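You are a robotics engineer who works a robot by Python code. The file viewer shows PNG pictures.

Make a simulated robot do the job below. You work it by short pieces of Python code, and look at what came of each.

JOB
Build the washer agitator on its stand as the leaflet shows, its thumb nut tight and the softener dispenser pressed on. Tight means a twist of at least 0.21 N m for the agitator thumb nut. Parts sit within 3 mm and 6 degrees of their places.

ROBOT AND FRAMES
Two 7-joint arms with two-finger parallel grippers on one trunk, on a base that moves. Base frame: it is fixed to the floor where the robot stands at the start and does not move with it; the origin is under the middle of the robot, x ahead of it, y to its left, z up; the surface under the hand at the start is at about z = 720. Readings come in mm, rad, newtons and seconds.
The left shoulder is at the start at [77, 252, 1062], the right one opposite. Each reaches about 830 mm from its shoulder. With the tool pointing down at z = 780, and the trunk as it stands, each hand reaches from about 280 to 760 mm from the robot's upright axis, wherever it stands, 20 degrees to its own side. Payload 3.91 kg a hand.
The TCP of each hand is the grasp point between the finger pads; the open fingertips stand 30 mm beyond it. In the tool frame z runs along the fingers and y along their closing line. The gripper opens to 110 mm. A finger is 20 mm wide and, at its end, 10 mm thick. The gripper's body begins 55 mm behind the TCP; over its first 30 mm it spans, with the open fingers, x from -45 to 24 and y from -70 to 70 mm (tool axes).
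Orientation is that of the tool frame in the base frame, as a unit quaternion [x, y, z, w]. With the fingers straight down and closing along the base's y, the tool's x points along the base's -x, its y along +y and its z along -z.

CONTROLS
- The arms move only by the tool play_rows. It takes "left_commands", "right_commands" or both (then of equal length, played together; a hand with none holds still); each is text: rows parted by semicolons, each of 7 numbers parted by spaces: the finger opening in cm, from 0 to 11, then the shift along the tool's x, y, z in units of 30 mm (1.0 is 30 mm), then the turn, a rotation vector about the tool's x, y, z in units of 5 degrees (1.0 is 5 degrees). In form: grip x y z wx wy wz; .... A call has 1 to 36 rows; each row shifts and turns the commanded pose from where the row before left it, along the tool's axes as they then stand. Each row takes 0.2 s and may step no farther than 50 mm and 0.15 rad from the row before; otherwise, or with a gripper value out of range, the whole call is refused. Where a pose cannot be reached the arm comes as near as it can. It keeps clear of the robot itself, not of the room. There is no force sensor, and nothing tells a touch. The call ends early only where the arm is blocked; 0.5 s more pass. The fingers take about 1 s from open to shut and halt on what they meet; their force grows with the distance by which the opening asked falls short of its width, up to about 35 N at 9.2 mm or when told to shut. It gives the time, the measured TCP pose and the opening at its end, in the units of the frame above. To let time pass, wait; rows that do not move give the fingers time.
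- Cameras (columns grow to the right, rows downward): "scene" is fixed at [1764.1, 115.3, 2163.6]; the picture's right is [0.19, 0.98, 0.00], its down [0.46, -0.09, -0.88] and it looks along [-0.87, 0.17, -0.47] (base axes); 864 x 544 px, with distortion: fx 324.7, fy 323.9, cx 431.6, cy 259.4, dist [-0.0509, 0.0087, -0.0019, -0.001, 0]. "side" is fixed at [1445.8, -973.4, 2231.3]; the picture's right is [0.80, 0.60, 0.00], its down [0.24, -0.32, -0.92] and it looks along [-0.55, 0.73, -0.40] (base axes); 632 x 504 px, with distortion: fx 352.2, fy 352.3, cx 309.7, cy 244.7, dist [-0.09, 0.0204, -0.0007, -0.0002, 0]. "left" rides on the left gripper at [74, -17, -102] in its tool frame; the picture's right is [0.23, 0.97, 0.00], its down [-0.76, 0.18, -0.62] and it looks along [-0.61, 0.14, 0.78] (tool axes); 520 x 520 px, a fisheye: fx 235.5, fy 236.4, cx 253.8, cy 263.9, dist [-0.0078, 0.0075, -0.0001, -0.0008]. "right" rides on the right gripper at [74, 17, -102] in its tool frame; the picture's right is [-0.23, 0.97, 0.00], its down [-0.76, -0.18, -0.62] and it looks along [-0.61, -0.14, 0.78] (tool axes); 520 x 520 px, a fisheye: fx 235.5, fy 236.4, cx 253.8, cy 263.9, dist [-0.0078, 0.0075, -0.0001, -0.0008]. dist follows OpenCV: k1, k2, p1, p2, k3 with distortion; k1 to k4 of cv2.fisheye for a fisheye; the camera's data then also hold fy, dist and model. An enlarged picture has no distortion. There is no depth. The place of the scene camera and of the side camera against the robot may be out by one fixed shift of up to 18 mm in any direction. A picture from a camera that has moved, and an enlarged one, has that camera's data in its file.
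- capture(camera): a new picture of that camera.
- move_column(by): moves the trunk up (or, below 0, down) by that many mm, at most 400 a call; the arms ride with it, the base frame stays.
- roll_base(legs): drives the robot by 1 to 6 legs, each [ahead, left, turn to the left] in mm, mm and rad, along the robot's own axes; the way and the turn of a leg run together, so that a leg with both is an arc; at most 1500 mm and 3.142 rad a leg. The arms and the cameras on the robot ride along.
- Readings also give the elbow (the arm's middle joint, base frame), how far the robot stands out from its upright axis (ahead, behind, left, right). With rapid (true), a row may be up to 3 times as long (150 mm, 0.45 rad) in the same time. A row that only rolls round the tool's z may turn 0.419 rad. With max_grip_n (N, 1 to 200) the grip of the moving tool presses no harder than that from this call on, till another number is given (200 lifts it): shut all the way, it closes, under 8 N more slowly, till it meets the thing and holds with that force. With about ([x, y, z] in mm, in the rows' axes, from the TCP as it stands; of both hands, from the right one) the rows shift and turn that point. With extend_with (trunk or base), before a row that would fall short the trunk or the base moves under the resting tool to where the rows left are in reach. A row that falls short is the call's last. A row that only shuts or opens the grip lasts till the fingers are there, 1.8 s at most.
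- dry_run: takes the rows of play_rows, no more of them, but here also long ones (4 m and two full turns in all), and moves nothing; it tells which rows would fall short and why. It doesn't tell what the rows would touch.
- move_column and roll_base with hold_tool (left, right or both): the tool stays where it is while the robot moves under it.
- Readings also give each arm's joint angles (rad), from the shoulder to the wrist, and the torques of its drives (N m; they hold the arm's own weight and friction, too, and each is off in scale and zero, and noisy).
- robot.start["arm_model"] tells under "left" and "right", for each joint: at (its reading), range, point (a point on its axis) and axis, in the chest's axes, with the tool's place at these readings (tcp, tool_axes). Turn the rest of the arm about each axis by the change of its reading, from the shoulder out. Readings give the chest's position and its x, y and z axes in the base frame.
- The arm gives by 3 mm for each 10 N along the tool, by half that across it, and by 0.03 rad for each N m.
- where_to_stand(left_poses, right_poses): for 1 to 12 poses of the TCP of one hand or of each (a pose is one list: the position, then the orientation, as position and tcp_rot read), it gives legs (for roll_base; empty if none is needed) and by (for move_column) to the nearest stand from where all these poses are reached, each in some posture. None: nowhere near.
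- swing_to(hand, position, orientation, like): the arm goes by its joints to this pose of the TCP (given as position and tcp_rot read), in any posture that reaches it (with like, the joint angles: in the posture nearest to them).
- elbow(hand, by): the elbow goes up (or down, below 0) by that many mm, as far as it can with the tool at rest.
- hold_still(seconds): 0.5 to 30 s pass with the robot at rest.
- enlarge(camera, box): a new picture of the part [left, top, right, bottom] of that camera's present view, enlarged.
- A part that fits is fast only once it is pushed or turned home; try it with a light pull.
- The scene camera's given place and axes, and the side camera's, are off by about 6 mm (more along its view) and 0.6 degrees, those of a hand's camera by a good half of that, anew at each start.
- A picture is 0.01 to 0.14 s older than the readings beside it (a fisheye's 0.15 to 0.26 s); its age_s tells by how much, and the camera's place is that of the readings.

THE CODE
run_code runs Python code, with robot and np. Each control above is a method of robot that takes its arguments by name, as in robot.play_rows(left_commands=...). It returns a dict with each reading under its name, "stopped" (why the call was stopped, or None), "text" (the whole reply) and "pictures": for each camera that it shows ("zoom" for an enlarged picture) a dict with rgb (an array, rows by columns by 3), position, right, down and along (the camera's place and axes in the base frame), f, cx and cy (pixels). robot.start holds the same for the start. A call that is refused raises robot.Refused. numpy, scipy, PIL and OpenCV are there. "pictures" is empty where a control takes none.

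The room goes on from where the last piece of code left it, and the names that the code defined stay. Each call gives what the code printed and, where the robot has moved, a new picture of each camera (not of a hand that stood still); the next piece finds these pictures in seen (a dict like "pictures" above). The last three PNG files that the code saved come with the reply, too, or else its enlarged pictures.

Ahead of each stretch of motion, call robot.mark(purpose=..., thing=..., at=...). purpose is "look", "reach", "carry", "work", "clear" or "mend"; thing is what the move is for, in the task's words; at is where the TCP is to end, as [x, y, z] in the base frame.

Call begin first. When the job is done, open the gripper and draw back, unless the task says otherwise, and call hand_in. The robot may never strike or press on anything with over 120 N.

Request:
begin()

```text
The code runs in /workdir/runs/start0.
clock: 0.0
left_position: [368.2, 333.7, 1039.3]
left_tcp_rot: [-0.001, 1.0, 0.0, 0.0]
left_gripper_width: 110.0
left_joint angles: [0.332, 2.037, 0.602, 2.199, 2.133, -1.56, 0.822]
left_joint torques: [8.53, 9.76, 5.8, -3.4, -0.06, -0.03, 0.03]
left_elbow: [136.4, 541.6, 1215.4]
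right_position: [525.9, 14.7, 996.0]
right_tcp_rot: [0.0, 1.0, -0.001, 0.0]
right_gripper_width: 110.0
right_joint angles: [2.135, 0.073, -1.18, 1.356, -1.658, 1.953, -1.876]
right_joint torques: [19.42, 1.32, 7.02, 0.01, 0.08, -0.05, -0.05]
right_elbow: [411.9, -245.9, 1075.5]
trunk travel left (down, up): [-325.0, 189.0]
robot x, y, heading: [-2.9, -1.0, -0.002]
stands out: [572.0, 311.0, 621.0, 321.0]
chest position: [59.9, 0.5, 1073.4]
chest axes: [[0.8457, 0.0, -0.5337], [0.0, 1.0, 0.0], [0.5337, 0.0, 0.8457]]
at 0 s; pictures: scene, right, left, side
```

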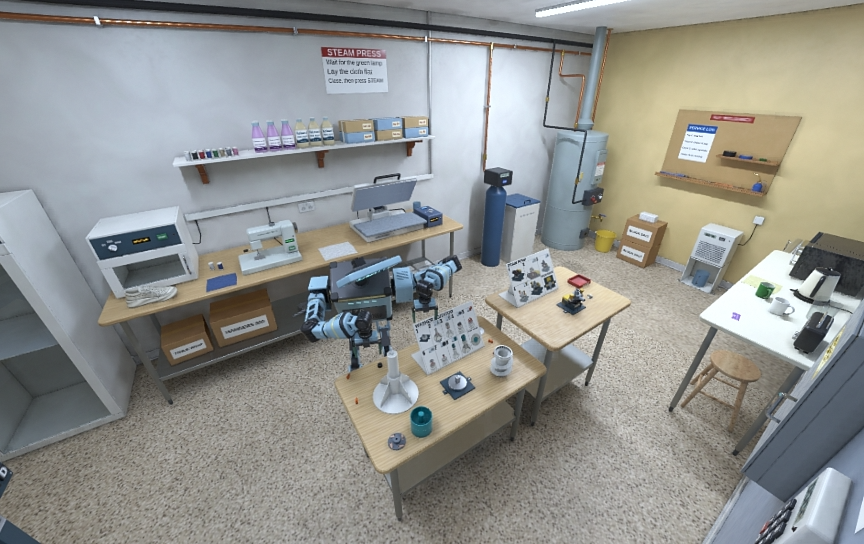

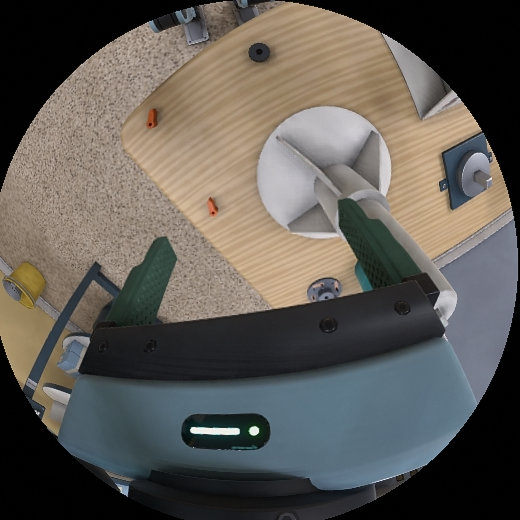

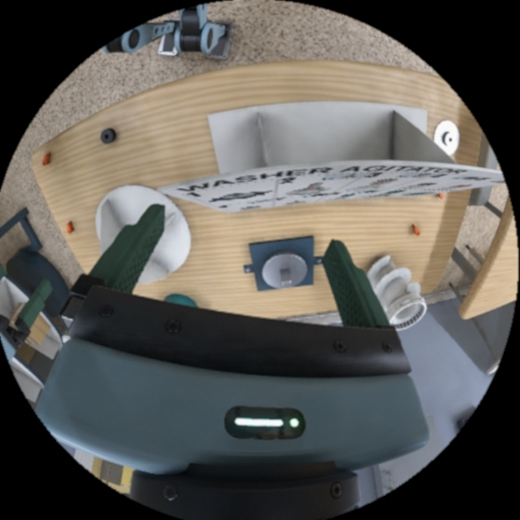

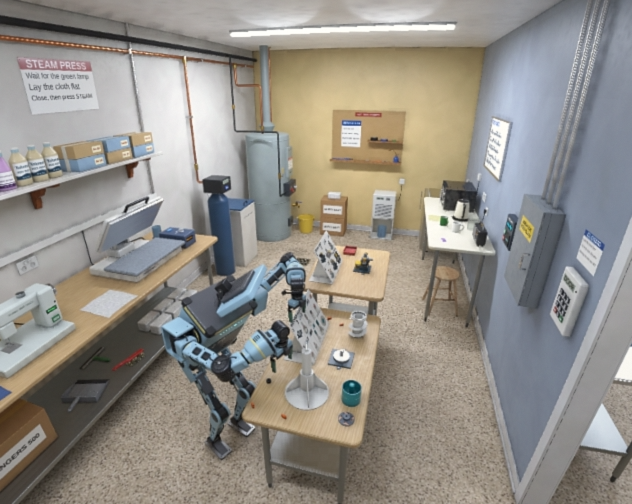

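```python
import numpy as np, cv2
from PIL import Image
print(robot.start.keys())
for k,v in robot.start['pictures'].items():
    print(k,{a:(b if a!='rgb' else b.shape) for a,b in v.items()})
print(robot.start['arm_model'])
def zoom(cam,box,name=None):
    r=robot.enlarge(camera=cam,box=box)
    p=r['pictures']['zoom']
    if name: Image.fromarray(p['rgb']).save(name)
    return p
z1=zoom('scene',[408,298,492,382],'z1.png')
print({a:(b if a!='rgb' else b.shape) for a,b in z1.items()})
z2=zoom('scene',[335,320,545,480],'z2.png')
z3=zoom('side',[240,290,390,440],'z3.png')
```

```text
dict_keys(['stopped', 'text', 'clock', 'left_position', 'left_tcp_rot', 'left_gripper_width', 'left_joint angles', 'left_joint torques', 'left_elbow', 'right_position', 'right_tcp_rot', 'right_gripper_width', 'right_joint angles', 'right_joint torques', 'right_elbow', 'trunk travel left (down, up)', 'robot x, y, heading', 'stands out', 'chest position', 'chest axes', 'pictures', 'arm_model'])
scene {'position': array([1764.1,  115.3, 2163.6]), 'right': array([0.1938, 0.981 , 0.    ]), 'down': array([ 0.4609, -0.091 , -0.8828]), 'along': array([-0.866 ,  0.1711, -0.4698]), 'f': 324.7, 'cx': 431.6, 'cy': 259.4, 'fy': 323.9, 'dist': array([-0.0509,  0.0087, -0.0019, -0.001 ,  0.    ]), 'model': 'radial', 'age_s': 0.039, 'rgb': (544, 864, 3)}
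right {'position': array([ 451.7,   32.7, 1097.5]), 'right': array([0.2278, 0.9737, 0.0014]), 'down': array([ 0.7614, -0.1791,  0.6231]), 'along': array([ 0.6069, -0.1409, -0.7822]), 'f': 235.5, 'cx': 253.8, 'cy': 263.9, 'fy': 236.4, 'dist': array([-0.0078,  0.0075, -0.0001, -0.0008]), 'model': 'fisheye', 'age_s': 0.191, 'rgb': (520, 520, 3)}
left {'position': array([ 292.9,  315.3, 1141.5]), 'right': array([-0.2289,  0.9734, -0.0012]), 'down': array([0.7602, 0.1797, 0.6243]), 'along': array([ 0.6079,  0.142 , -0.7811]), 'f': 235.5, 'cx': 253.8, 'cy': 263.9, 'fy': 236.4, 'dist': array([-0.0078,  0.0075, -0.0001, -0.0008]), 'model': 'fisheye', 'age_s': 0.173, 'rgb': (520, 520, 3)}
side {'position': array([1445.8, -973.4, 2231.3]), 'right': array([0.7965, 0.6046, 0.    ]), 'down': array([ 0.2438, -0.3212, -0.9151]), 'along': array([-0.5533,  0.7289, -0.4033]), 'f': 352.2, 'cx': 309.7, 'cy': 244.7, 'fy': 352.3, 'dist': array([-0.09  ,  0.0204, -0.0007, -0.0002,  0.    ]), 'model': 'radial', 'age_s': 0.049, 'rgb': (504, 632, 3)}
{'left': {'at': [0.33196, 2.03662, 0.60249, 2.19929, 2.13209, -1.55963, 0.82153], 'range': [[-1.15192, 2.96706], [-0.40143, 2.56563], [-2.56563, 2.56563], [0.03491, 2.51327], [-2.86234, 2.86234], [-2.00713, 2.00713], [-3.00197, 3.00197]], 'point': [[20.0, 182.0, 0.0], [20.0, 252.0, 0.0], [5.4, 341.2, 42.4], [-10.3, 541.7, 163.7], [54.2, 487.0, 222.1], [176.0, 334.3, 296.2], [205.3, 334.3, 249.7]], 'axis': [[0.0, -1.0, 0.0], [0.9454, 0.0, 0.3259], [0.1464, -0.8935, -0.4246], [0.7757, 0.3701, -0.5112], [-0.5827, 0.7312, -0.3548], [-0.6182, -0.6821, -0.3906], [-0.5341, -0.0001, 0.8454]], 'slides': [False, False, False, False, False, False, False], 'tcp': [277.4, 334.3, 135.6], 'tool_axes': [[-0.8454, -0.0014, -0.5341], [-0.0013, 1.0, -0.0007], [0.5341,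 0.0001, -0.8454]]}, 'right': {'at': [2.13454, 0.07295, -1.17967, 1.35525, -1.65894, 1.9525, -1.87623], 'range': [[-1.15192, 2.96706], [-0.40143, 2.56563], [-2.56563, 2.56563], [0.03491, 2.51327], [-2.86234, 2.86234], [-2.00713, 2.00713], [-3.00197, 3.00197]], 'point': [[20.0, -182.0, 0.0], [20.0, -252.0, 0.0], [104.2, -259.3, 53.2], [296.2, -248.6, 188.1], [325.4, -169.6, 247.0], [333.1, 15.3, 343.9], [362.5, 15.3, 297.4]], 'axis': [[0.0, -1.0, 0.0], [0.5343, 0.0, -0.8453], [0.843, -0.0728, 0.5329], [-0.5174, -0.3802, 0.7666], [0.0369, 0.8851, 0.4639], [-0.8061, 0.3007, -0.5097], [0.5344, -0.0001, -0.8453]], 'slides': [False, False, False, False, False, False, False], 'tcp': [434.7, 15.3, 183.3], 'tool_axes': [[-0.8453, -0.0001, -0.5344], [0.0, 1.0, -0.0001], [0.5344, -0.0001, -0.8453]]}}
{'position': array([1764.1,  115.3, 2163.6]), 'right': array([0.1938, 0.981 , 0.    ]), 'down': array([ 0.4609, -0.091 , -0.8828]), 'along': array([-0.866 ,  0.1711, -0.4698]), 'f': 2064.2, 'cx': 313.0, 'cy': -246.7, 'age_s': 0.039, 'rgb': (544, 864, 3)}
at 0 s; pictures: z1.png, z2.png, z3.png
```

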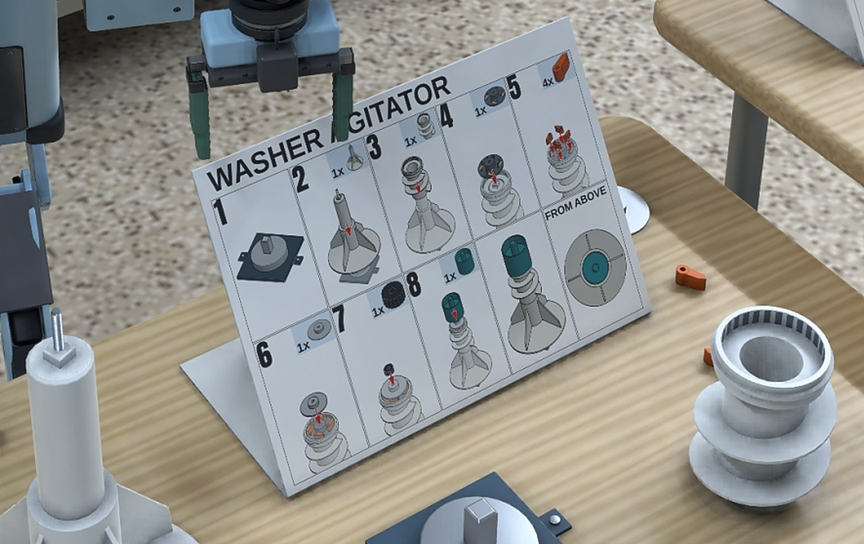

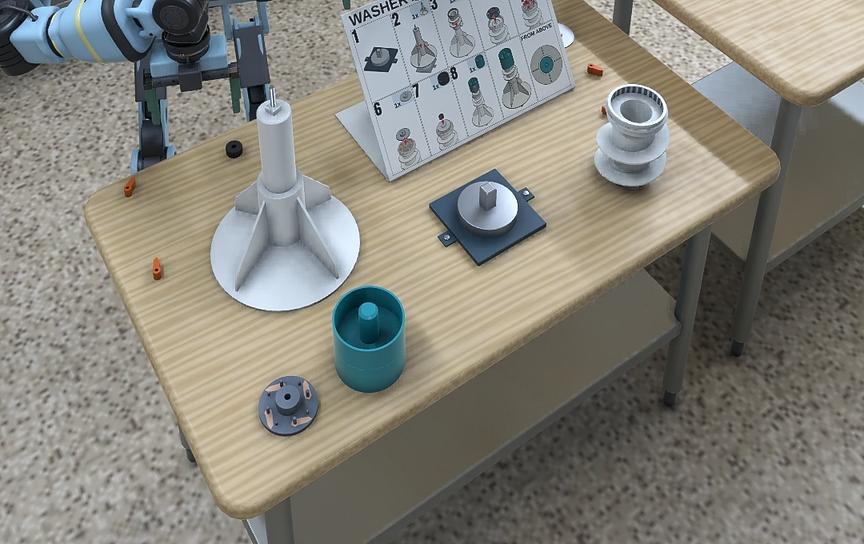

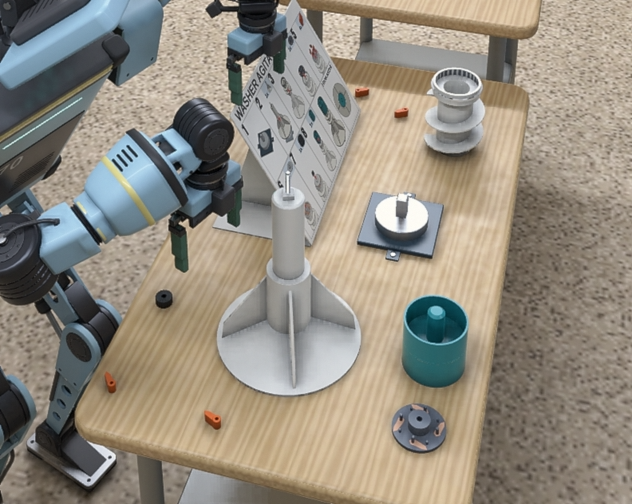

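```python
z=zoom('scene',[413,303,453,343],'z1.png')
z=zoom('scene',[440,300,485,345],'z2.png')
z=zoom('scene',[418,335,463,375],'z3.png')
```

```text
at 0 s; pictures: z1.png, z2.png, z3.png
```

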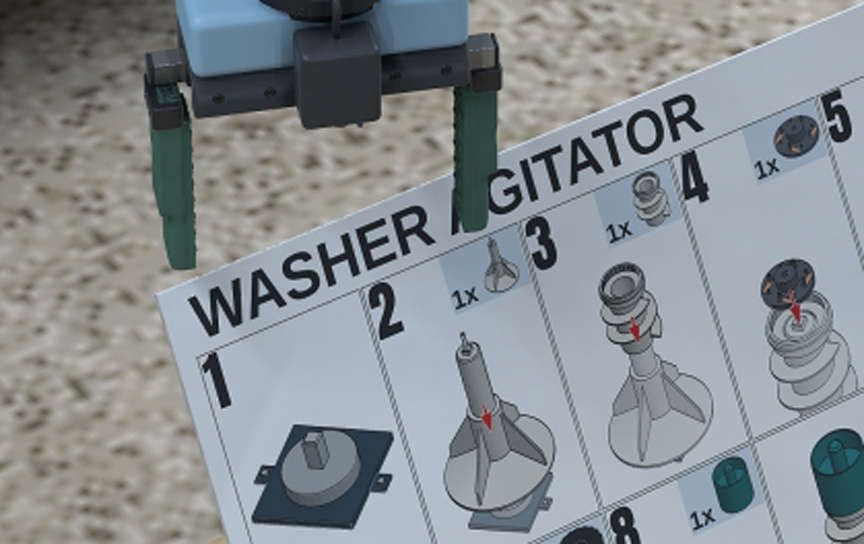

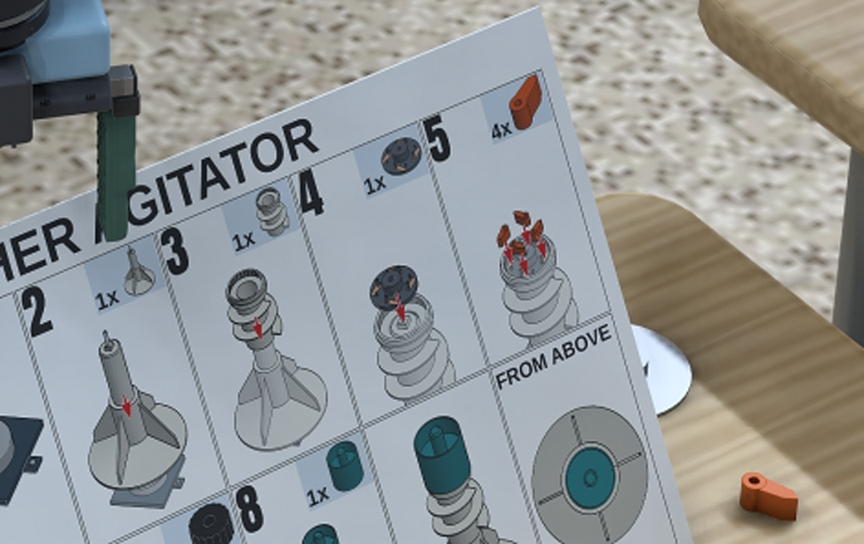

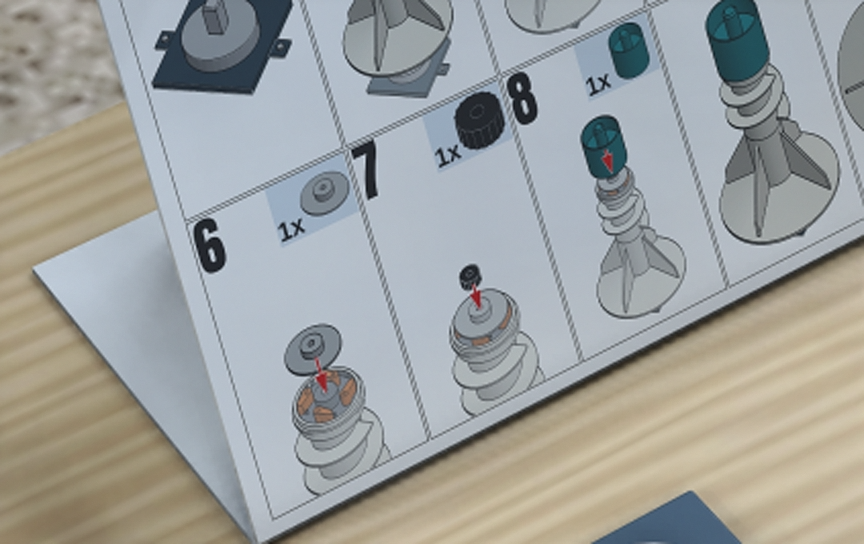

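```python
zs_base=zoom('scene',[365,345,435,420],'z1.png')
zs_stand=zoom('scene',[435,365,480,405],'z2.png')
zs_cam=zoom('scene',[380,405,440,455],'z3.png')
```

```text
at 0 s; pictures: z1.png, z2.png, z3.png
```

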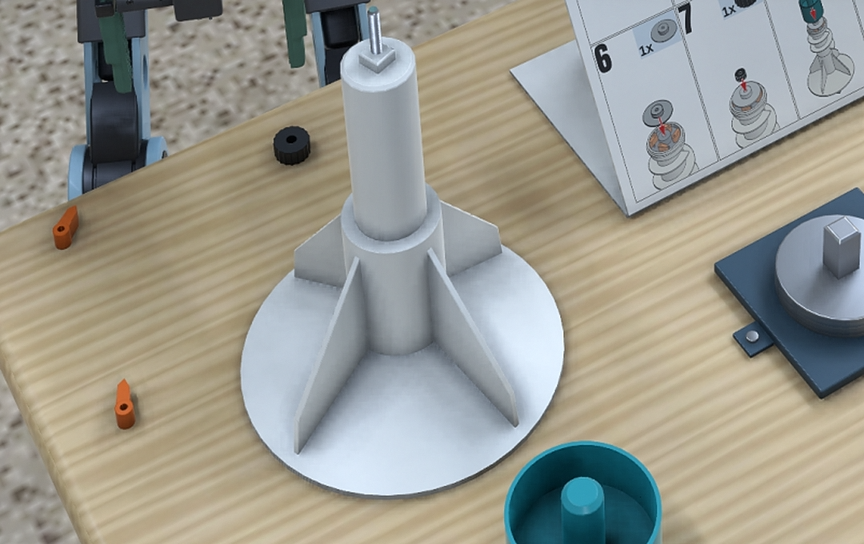

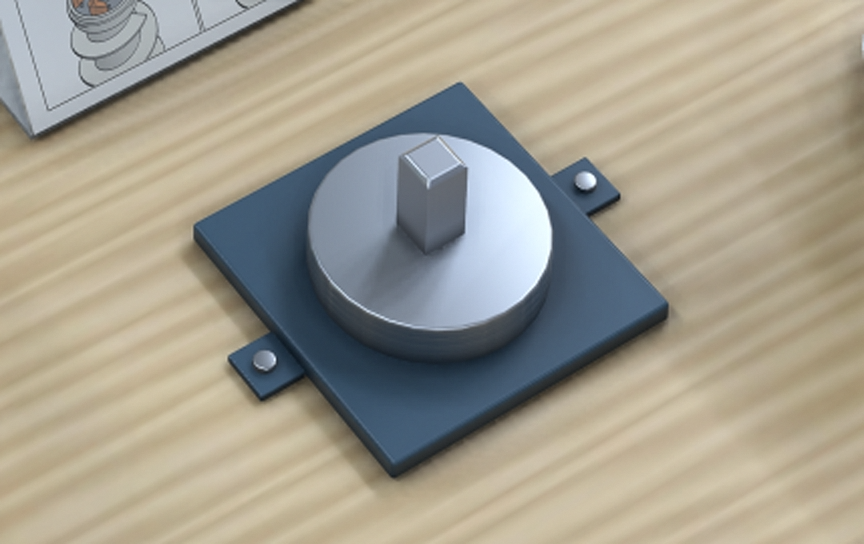

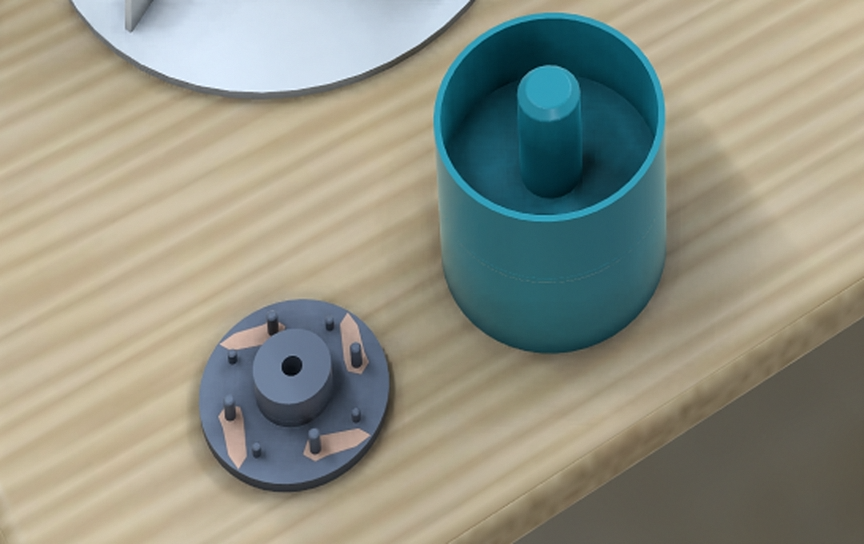

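```python
zd_base=zoom('side',[275,335,345,415],'z1.png')
zd_stand=zoom('side',[320,335,365,375],'z2.png')
zd_cam=zoom('side',[325,375,375,430],'z3.png')
```

```text
at 0 s; pictures: z1.png, z2.png, z3.png
```

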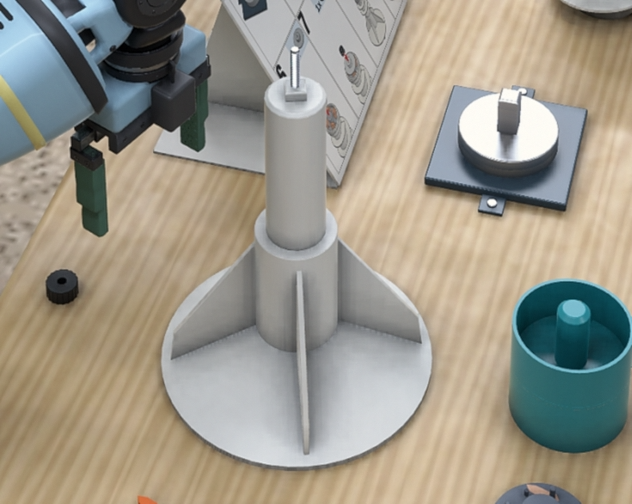

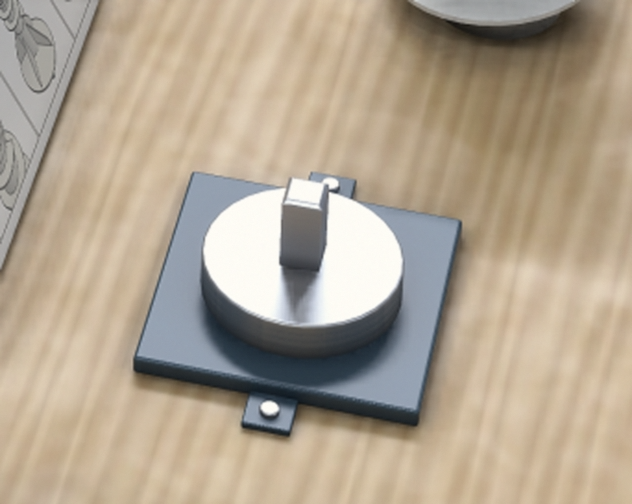

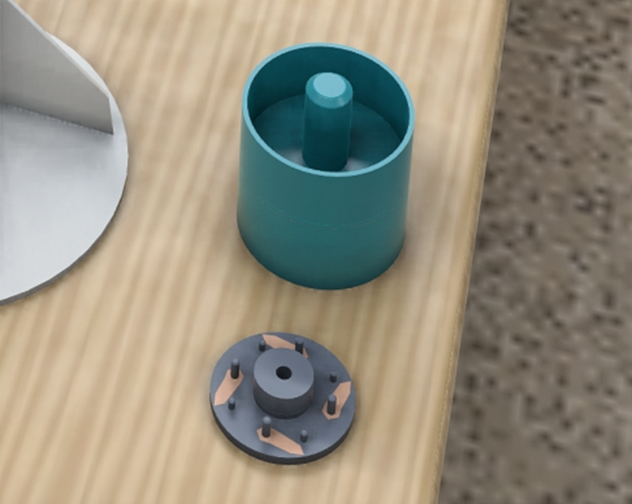

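```python
zs_aug=zoom('scene',[475,330,525,385],'z1.png')
zd_aug=zoom('side',[330,300,380,345],'z2.png')
zs_small=zoom('scene',[340,355,390,410],'z3.png')
```

```text
at 0 s; pictures: z1.png, z2.png, z3.png
```

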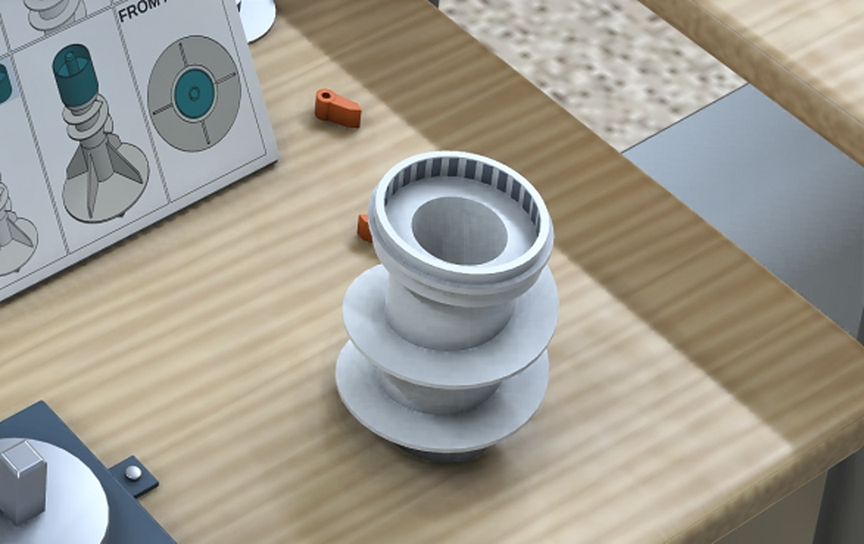

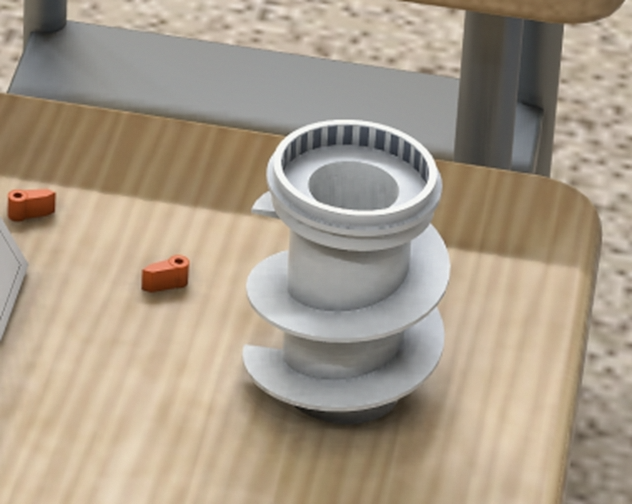

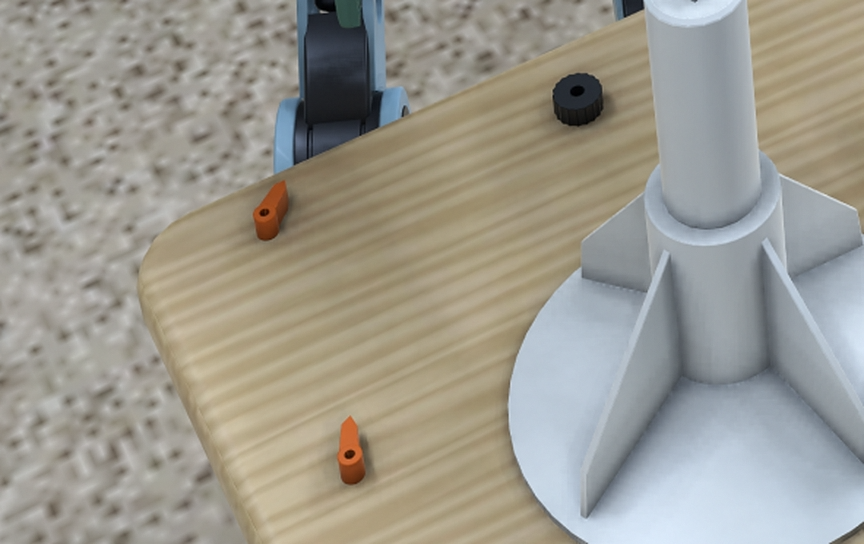

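```python
zr_base=zoom('right',[240,90,440,290],'z1.png')
zl_stand=zoom('left',[230,220,340,310],'z2.png')
zl_wash=zoom('left',[390,100,490,250],'z3.png')
for z in (zr_base,zl_stand,zl_wash): print({a:(b if a!='rgb' else b.shape) for a,b in z.items()})
```

```text
{'position': array([ 451.7,   32.7, 1097.5]), 'right': array([0.2278, 0.9737, 0.0014]), 'down': array([ 0.7614, -0.1791,  0.6231]), 'along': array([ 0.6069, -0.1409, -0.7822]), 'f': 360.2, 'cx': 25.9, 'cy': 464.0, 'age_s': 0.191, 'rgb': (520, 520, 3)}
{'position': array([ 292.9,  315.3, 1141.5]), 'right': array([-0.2289,  0.9734, -0.0012]), 'down': array([0.7602, 0.1797, 0.6243]), 'along': array([ 0.6079,  0.142 , -0.7811]), 'f': 1057.1, 'cx': 108.5, 'cy': 254.6, 'age_s': 0.173, 'rgb': (520, 520, 3)}
{'position': array([ 292.9,  315.3, 1141.5]), 'right': array([-0.2289,  0.9734, -0.0012]), 'down': array([0.7602, 0.1797, 0.6243]), 'along': array([ 0.6079,  0.142 , -0.7811]), 'f': 250.2, 'cx': -16.8, 'cy': 536.5, 'age_s': 0.173, 'rgb': (520, 520, 3)}
at 0 s; pictures: z1.png, z2.png, z3.png
```

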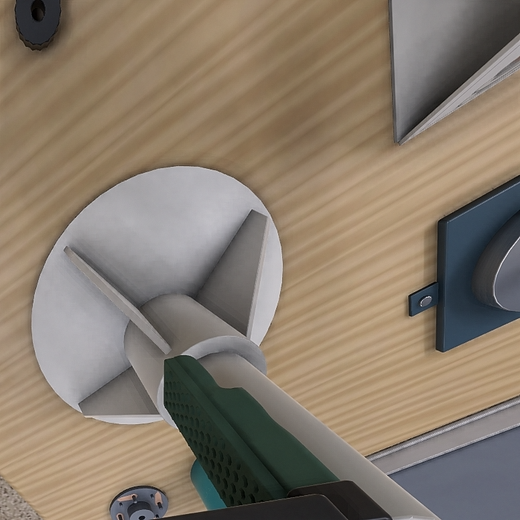

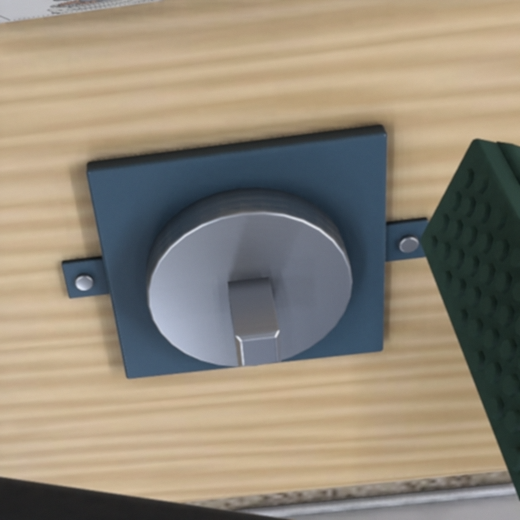

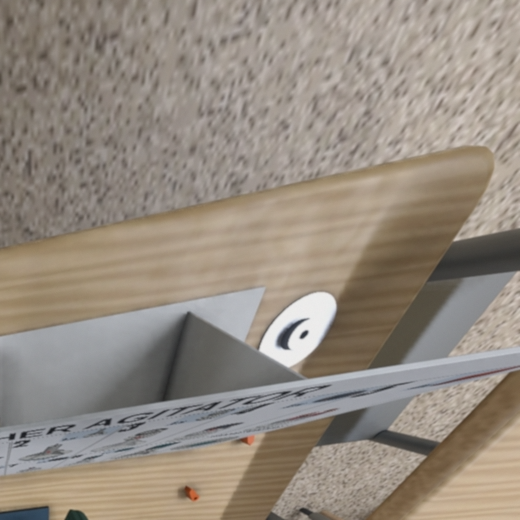

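```python
from scipy.spatial.transform import Rotation as Rot
from scipy.optimize import least_squares
def camR(p): return np.array([p['right'],p['down'],p['along']],float).T
def ray(p,uv):
    u,v=uv
    m=p.get('model')
    fy=p.get('fy',p['f'])
    if m is None:
        d=np.array([(u-p['cx'])/p['f'],(v-p['cy'])/fy,1])
    else:
        K=np.array([[p['f'],0,p['cx']],[0,fy,p['cy']],[0,0,1]])
        if m=='fisheye':
            x=(u-p['cx'])/p['f'];y=(v-p['cy'])/fy
            td=np.hypot(x,y);t=td;k=p['dist']
            for i in range(20):
                t=td/(1+k[0]*t**2+k[1]*t**4+k[2]*t**6+k[3]*t**8)
            d=np.array([x/td*np.sin(t),y/td*np.sin(t),np.cos(t)]) if td>1e-9 else np.array([0,0,1.])
        else:
            q=cv2.undistortPoints(np.array([[[u,v]]],float),K,np.array(p['dist']))[0,0]
            d=np.array([q[0],q[1],1])
    d=camR(p)@d
    return np.array(p['position'],float),d/np.linalg.norm(d)
def proj(p,X):
    X=np.atleast_2d(np.array(X,float))
    c=(X-np.array(p['position']))@np.linalg.inv(camR(p)).T
    m=p.get('model'); fy=p.get('fy',p['f'])
    if m is None:
        x=c[:,0]/c[:,2];y=c[:,1]/c[:,2]
    elif m=='fisheye':
        r=np.hypot(c[:,0],c[:,1]);t=np.arctan2(r,c[:,2]);k=p['dist']
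        td=t*(1+k[0]*t**2+k[1]*t**4+k[2]*t**6+k[3]*t**8)
        x=c[:,0]/np.maximum(r,1e-9)*td;y=c[:,1]/np.maximum(r,1e-9)*td
    else:
        x0=c[:,0]/c[:,2];y0=c[:,1]/c[:,2];k=p['dist'];r2=x0**2+y0**2
        s=1+k[0]*r2+k[1]*r2**2+k[4]*r2**3
        x=x0*s+2*k[2]*x0*y0+k[3]*(r2+2*x0**2);y=y0*s+k[2]*(r2+2*y0**2)+2*k[3]*x0*y0
    return np.c_[x*p['f']+p['cx'],y*fy+p['cy']]
def tri(*obs):
    A=np.zeros((3,3));b=np.zeros(3);rs=[]
    for p,uv in obs:
        o,d=ray(p,uv);M=np.eye(3)-np.outer(d,d);A+=M;b+=M@o;rs.append((o,M))
    X=np.linalg.solve(A,b)
    return X,[round(float(np.linalg.norm(M@(X-o))),1) for o,M in rs]
def onz(p,uv,z):
    o,d=ray(p,uv);return o+d*(z-o[2])/d[2]
np.set_printoptions(precision=1,suppress=True,linewidth=160)
S=robot.start['pictures']
print('stud top',tri((zs_base,(373,9)),(zd_base,(295,48))))
print('stand sq top',tri((zs_stand,(432,160)),(zd_stand,(305,191)),(zl_stand,(260,352))))
print('screw1',tri((zs_stand,(264,359)),(zd_stand,(269,408)),(zl_stand,(84,283)),(zr_base,(426,301))))
print('screw2',tri((zs_stand,(585,180)),(zd_stand,(330,184)),(zl_stand,(408,244))))
print('screw1 hands',tri((zl_stand,(84,283)),(zr_base,(426,301))))
print('cam hole',tri((zs_cam,(291,365)),(zd_cam,(283,373))))
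print('disp post',tri((zs_cam,(548,86)),(zd_cam,(328,84))))
print('nut',tri((zs_base,(292,139)),(zd_base,(62,281)),(S['right'],(259,51)),(S['left'],(108,134))))
print('auger top',tri((zs_aug,(461,209)),(zd_aug,(354,166))))
print('dog3 hole',tri((zs_aug,(325,95)),(zd_aug,(17,196))))
for n,uv in dict(d1=(264,212),d2=(349,454)).items(): print(n,onz(zs_small,uv,735))
print('dog4',onz(zd_aug,(178,261),735))
print('washer',onz(zl_wash,(304,335),735))
```

```text
stud top (array([ 570.2,  153. , 1058.7]), [1.3, 1.3])
stand sq top (array([596.1, 471.1, 802.7]), [16.5, 3.9, 15.3])
screw1 (array([626.8, 393. , 737.5]), [19.9, 4.5, 12.1, 10.6])
screw2 (array([566.6, 546.6, 739.6]), [18.1, 4.4, 17.4])
screw1 hands (array([627.8, 380.8, 736.3]), [0.9, 0.9])
cam hole (array([838.8, 132.7, 732.3]), [1.7, 1.7])
disp post (array([789.6, 257.3, 821.5]), [1.5, 1.5])
nut (array([370.3,  69.1, 747.8]), [16.9, 4.6, 11.0, 3.4])
auger top (array([533.6, 762.4, 873.7]), [2.4, 2.4])
dog3 hole (array([275. , 788.3, 725.7]), [2.5, 2.5])
d1 [416.  -99.1 735. ]
d2 [592.6 -49.1 735. ]
dog4 [406.1 779.1 735. ]
washer [198.7 709.1 735. ]
at 0 s; pictures: none, as the robot has not moved
```

```python
zs_gr=zoom('scene',[345,310,400,360],'z1.png')
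zs_gl=zoom('scene',[405,280,450,330],'z2.png')
zd_g=zoom('side',[260,285,320,375],'z3.png')
for h in ('left','right'):
    P=np.array(robot.start[h+'_position']);Rm=Rot.from_quat(robot.start[h+'_tcp_rot']).as_matrix()
    tips=[P+Rm@np.array([0,s*60,30]) for s in(-1,1)]
    print(h,tips,[proj(z,tips) for z in (zs_gr,zs_gl,zd_g)])
```

```text
left [array([ 368.3,  273.7, 1009.3]), array([ 368.1,  393.7, 1009.3])] [array([[ 842. ,  161. ],
       [1071. ,  131.7]]), array([[249. , 489.3],
       [481. , 459.5]]), array([[324.7, 218.4],
       [396. , 164.1]])]
right [array([525.9, -45.4, 966.1]), array([525.9,  74.6, 965.9])] [array([[209.9, 536.8],
       [471.1, 500.3]]), array([[-391.2,  869.8],
       [-126.7,  832.9]]), array([[229.8, 502.6],
       [318.1, 425.5]])]
at 0 s; pictures: z1.png, z2.png, z3.png
```

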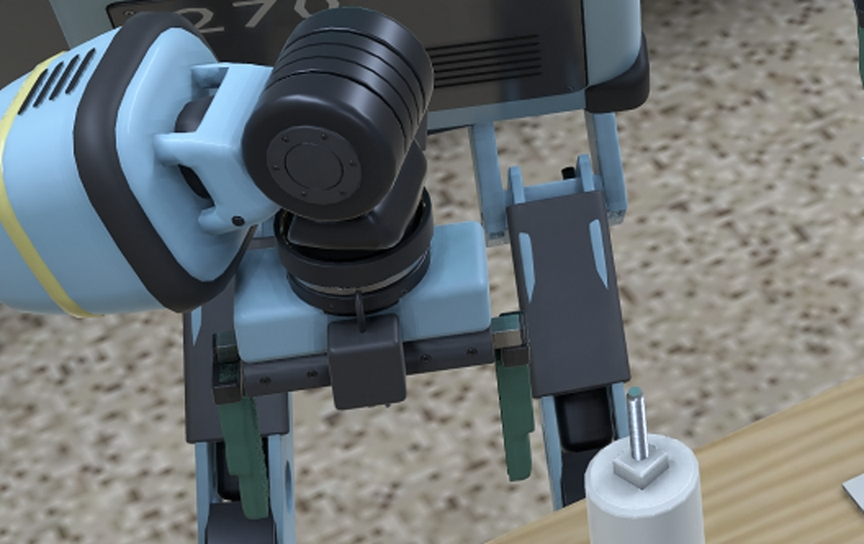

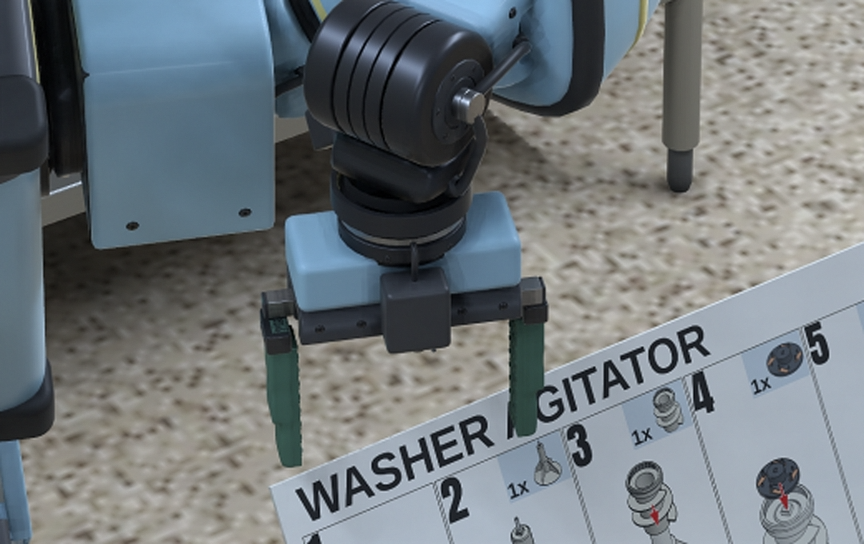

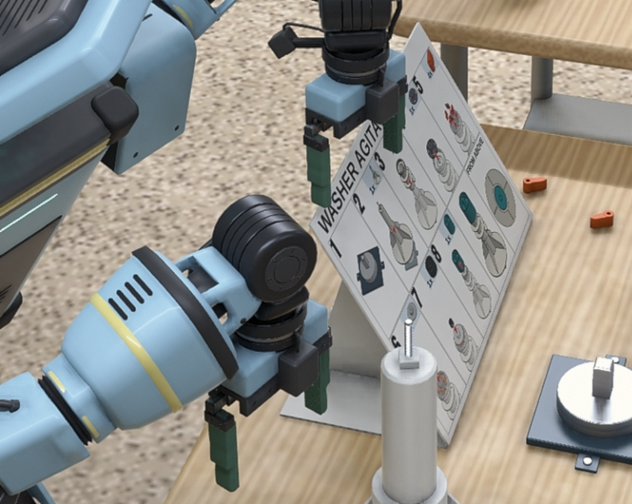

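```python
from PIL import ImageDraw
CAL={c:np.zeros(6) for c in ('scene','side','left','right')}   # rotvec (cam frame), shift (cam frame)
def orth(M):
    U,_,Vt=np.linalg.svd(M);return U@Vt
def corr(p,cam=None,d=None):
    cam=cam or p['cam']
    d=CAL[cam] if d is None else d
    R0=orth(camR(p.get('raw',p)));o=np.array(p.get('raw',p)['position'],float)
    R=R0@Rot.from_rotvec(d[:3]).as_matrix()
    q=dict(p);q['raw']=p.get('raw',p);q['cam']=cam
    q['position']=o+R0@d[3:];q['right'],q['down'],q['along']=R.T
    return q
LAST={c:dict(S[c],cam=c) for c in S}
def cap(cam):
    r=robot.capture(camera=cam);p=dict(r['pictures'][cam],cam=cam);LAST[cam]=p;return p
def zoom(cam,box,name=None):
    r=robot.enlarge(camera=cam,box=[float(b) for b in box])
    p=dict(r['pictures']['zoom'],cam=cam)
    if name: Image.fromarray(p['rgb']).save(name)
    return p
def zat(cam,X,half):
    # enlarged picture covering a ball of radius half (mm) round X
    p=corr(LAST[cam]);X=np.array(X,float)
    d=X-p['position'];d/=np.linalg.norm(d);a=np.cross(d,p['down']);a/=np.linalg.norm(a);b=np.cross(d,a)
    t=np.linspace(0,2*np.pi,16)
    uv=proj(p,X+half*(np.outer(np.cos(t),a)+np.outer(np.sin(t),b)))
    H,W=p['rgb'].shape[:2]
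    box=[max(0,np.floor(uv[:,0].min())),max(0,np.floor(uv[:,1].min())),min(W,np.ceil(uv[:,0].max())),min(H,np.ceil(uv[:,1].max()))]
    return zoom(cam,box)
def virt(p,X,half,n=360,up=None):
    # re-warp picture p (raw or corrected) to a pinhole looking straight at X ; returns picture with raw pose kept consistent
    pc=corr(p);X=np.array(X,float)
    d=X-pc['position'];L=np.linalg.norm(d);d/=L
    dn=pc['down'] if up is None else -np.array(up,float)
    a=np.cross(dn,d);a/=np.linalg.norm(a);b=np.cross(d,a)
    f=n/2/(half/L)
    u,v=np.meshgrid(np.arange(n),np.arange(n))
    P=pc['position']+L*(d+np.outer((u.ravel()-n/2)/f,a)+np.outer((v.ravel()-n/2)/f,b))
    uv=proj(pc,P).astype(np.float32)
    im=cv2.remap(p['rgb'],uv[:,0].reshape(n,n),uv[:,1].reshape(n,n),cv2.INTER_CUBIC)
    return dict(position=pc['position'],right=a,down=b,along=d,f=f,cx=n/2,cy=n/2,rgb=im,src=pc)
def v2src(vp,uv):
    o,d=ray(vp,uv);return proj(vp['src'],o+500*d)[0]
def montage(tiles,name,cols=3,labels=None,tick=True):
    ims=[t['rgb'] if isinstance(t,dict) else t for t in tiles]
    h=max(i.shape[0] for i in ims);w=max(i.shape[1] for i in ims)
    rows=(len(ims)+cols-1)//cols
    M=Image.new('RGB',(w*min(cols,len(ims)),h*rows))
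    for i,im in enumerate(ims):
        I=Image.fromarray(im.copy());D=ImageDraw.Draw(I)
        if labels: D.text((4,4),str(labels[i]),fill=(255,0,0))
        M.paste(I,((i%cols)*w,(i//cols)*h))
    M.save(name)
LM=dict(screw1=(627.8,380.8,736),screw2=(567,535,736),nut=(370,62,745),dog1=(416,-105,738),dog2=(592,-55,738),dog3=(275,780,735))
T={}
for n,X in LM.items():
    for c in ('scene','side','right','left'):
        try:
            T[n,c]=virt(zat(c,X,45),X,40,n=270)
        except Exception as e: print(n,c,e)
keys=list(T)
for j in range(2):
    ks=keys[j*12:(j+1)*12]
    montage([T[k] for k in ks],f'm{j}.png',cols=4,labels=ks)
```

```text
dog3 right 523.0 is not a number from 0 to 520
at 0 s; pictures: m0.png, m1.png
```

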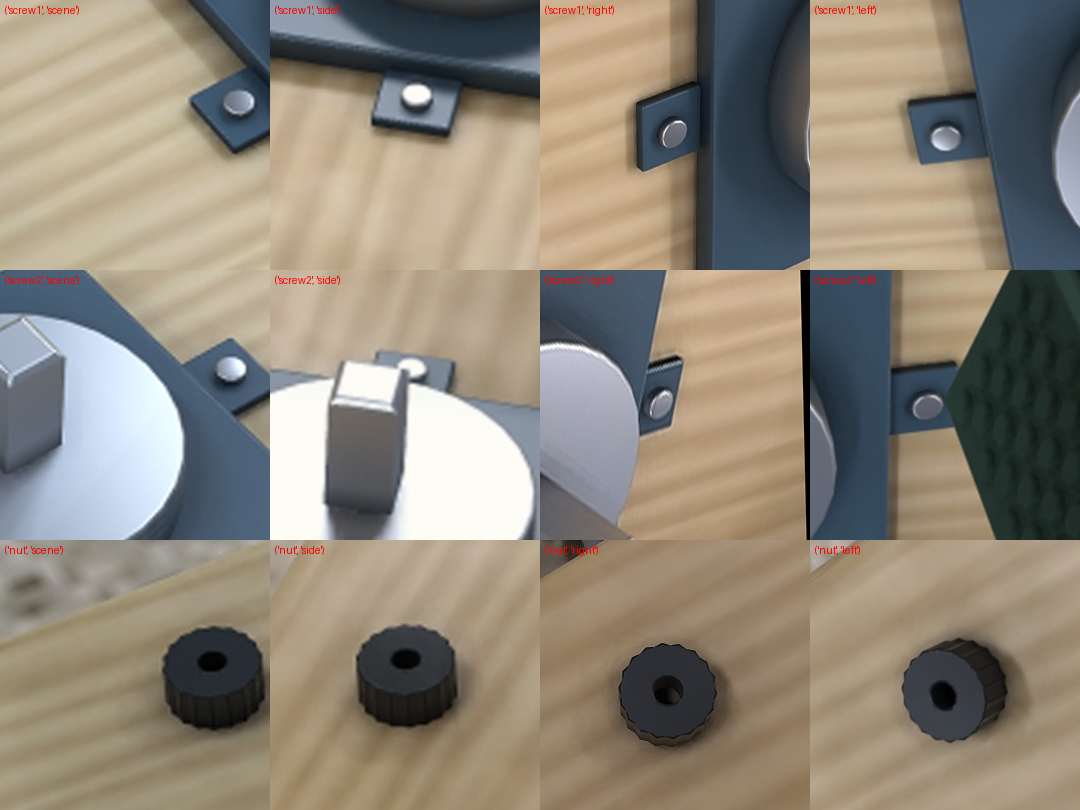

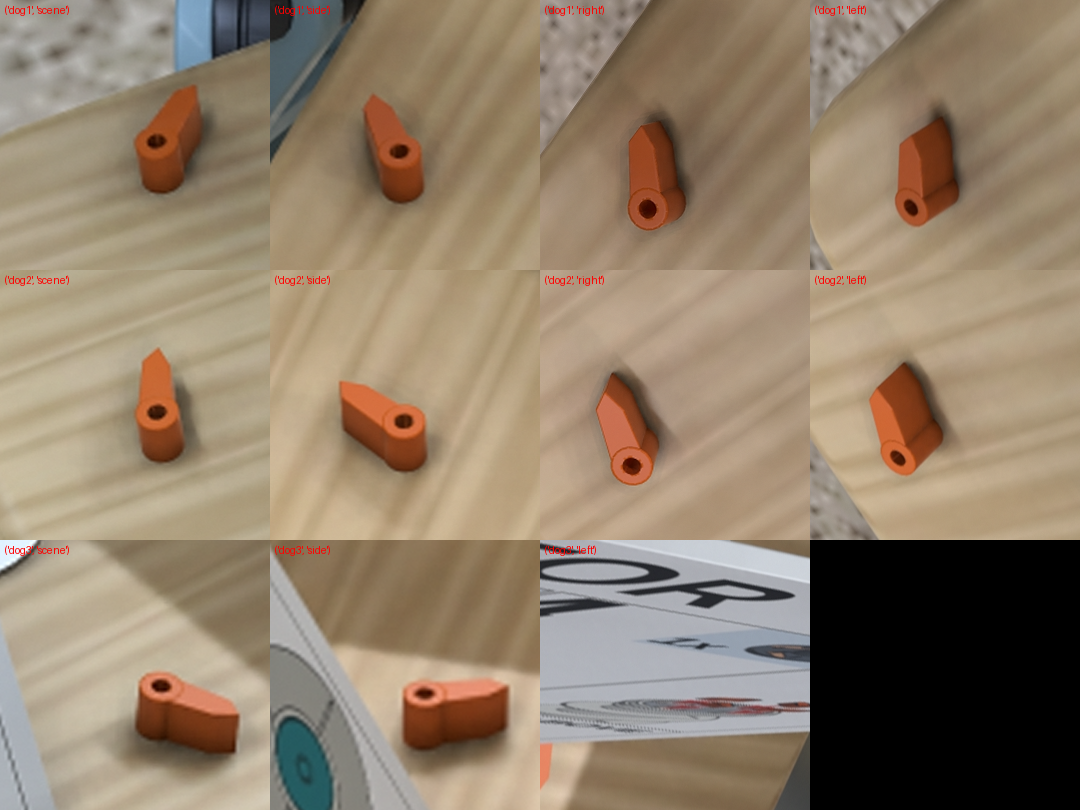

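```python
OBS=[]   # (name, source picture, uv)
def addobs(name,vp,uv):
    OBS.append((name,vp['src'],v2src(vp,uv)))
def tile_uv(uv,n=270): return (uv[0]%n,uv[1]%n)
pk={('screw1','scene'):(238,102),('screw1','side'):(416,95),('screw1','right'):(675,133),('screw1','left'):(946,139),
('screw2','scene'):(230,369),('screw2','side'):(412,369),('screw2','right'):(660,403),('screw2','left'):(928,407),
('nut','scene'):(212,661),('nut','side'):(405,659),('nut','right'):(668,690),('nut','left'):(943,695),
('dog1','scene'):(156,141),('dog1','side'):(399,151),('dog1','right'):(647.5,208.5),('dog1','left'):(910.5,207),
('dog2','scene'):(157,412),('dog2','side'):(403,421),('dog2','right'):(632,466),('dog2','left'):(897.5,458),
('dog3','scene'):(161,686),('dog3','side'):(424,693)}
for k,uv in pk.items(): addobs(k[0],T[k],tile_uv(uv))
tips={('dog1','scene'):(196,86),('dog1','side'):(372,95),('dog1','right'):(643,125),('dog1','left'):(901,144),
('dog2','scene'):(158,348),('dog2','side'):(340,381),('dog2','right'):(596.5,409),('dog2','left'):(870,399),('dog3','scene'):(238,714),('dog3','side'):(508,685)}
for k,uv in tips.items(): addobs(k[0]+'tip',T[k],tile_uv(uv))
print(tri((zs_gl,(273,486)),(zd_g,(311,217))), tri((z1,(569,17)),(zd_g,(418,23))))
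LM2=dict(cam=(832,128,745),stud=(570,146,1062),dog4=(406,772,738))
T2={}
for n,X in LM2.items():
    for c in ('scene','side','right','left'):
        try: T2[n,c]=virt(zat(c,X,55),X,50,n=270)
        except Exception as e: print(n,c,e)
ks=list(T2);montage([T2[k] for k in ks],'m0.png',cols=4,labels=ks)
T3={}
for h in ('left','right'):
    P=np.array(robot.start[h+'_position']);Rm=Rot.from_quat(robot.start[h+'_tcp_rot']).as_matrix()
    for s in (-1,1):
        X=P+Rm@np.array([0,s*60,20])
        for c in ('scene','side',h):
            T3[h,s,c]=virt(zat(c,X,50),X,40,n=270)
ks=list(T3);montage([T3[k] for k in ks],'m1.png',cols=3,labels=ks)
```

```text
(array([335.8, 290.2, 984.7]), [1.7, 1.7]) (array([173.2, 686.4, 977.2]), [2.3, 2.3])
dog4 right 523.0 is not a number from 0 to 520
at 0 s; pictures: m0.png, m1.png
```

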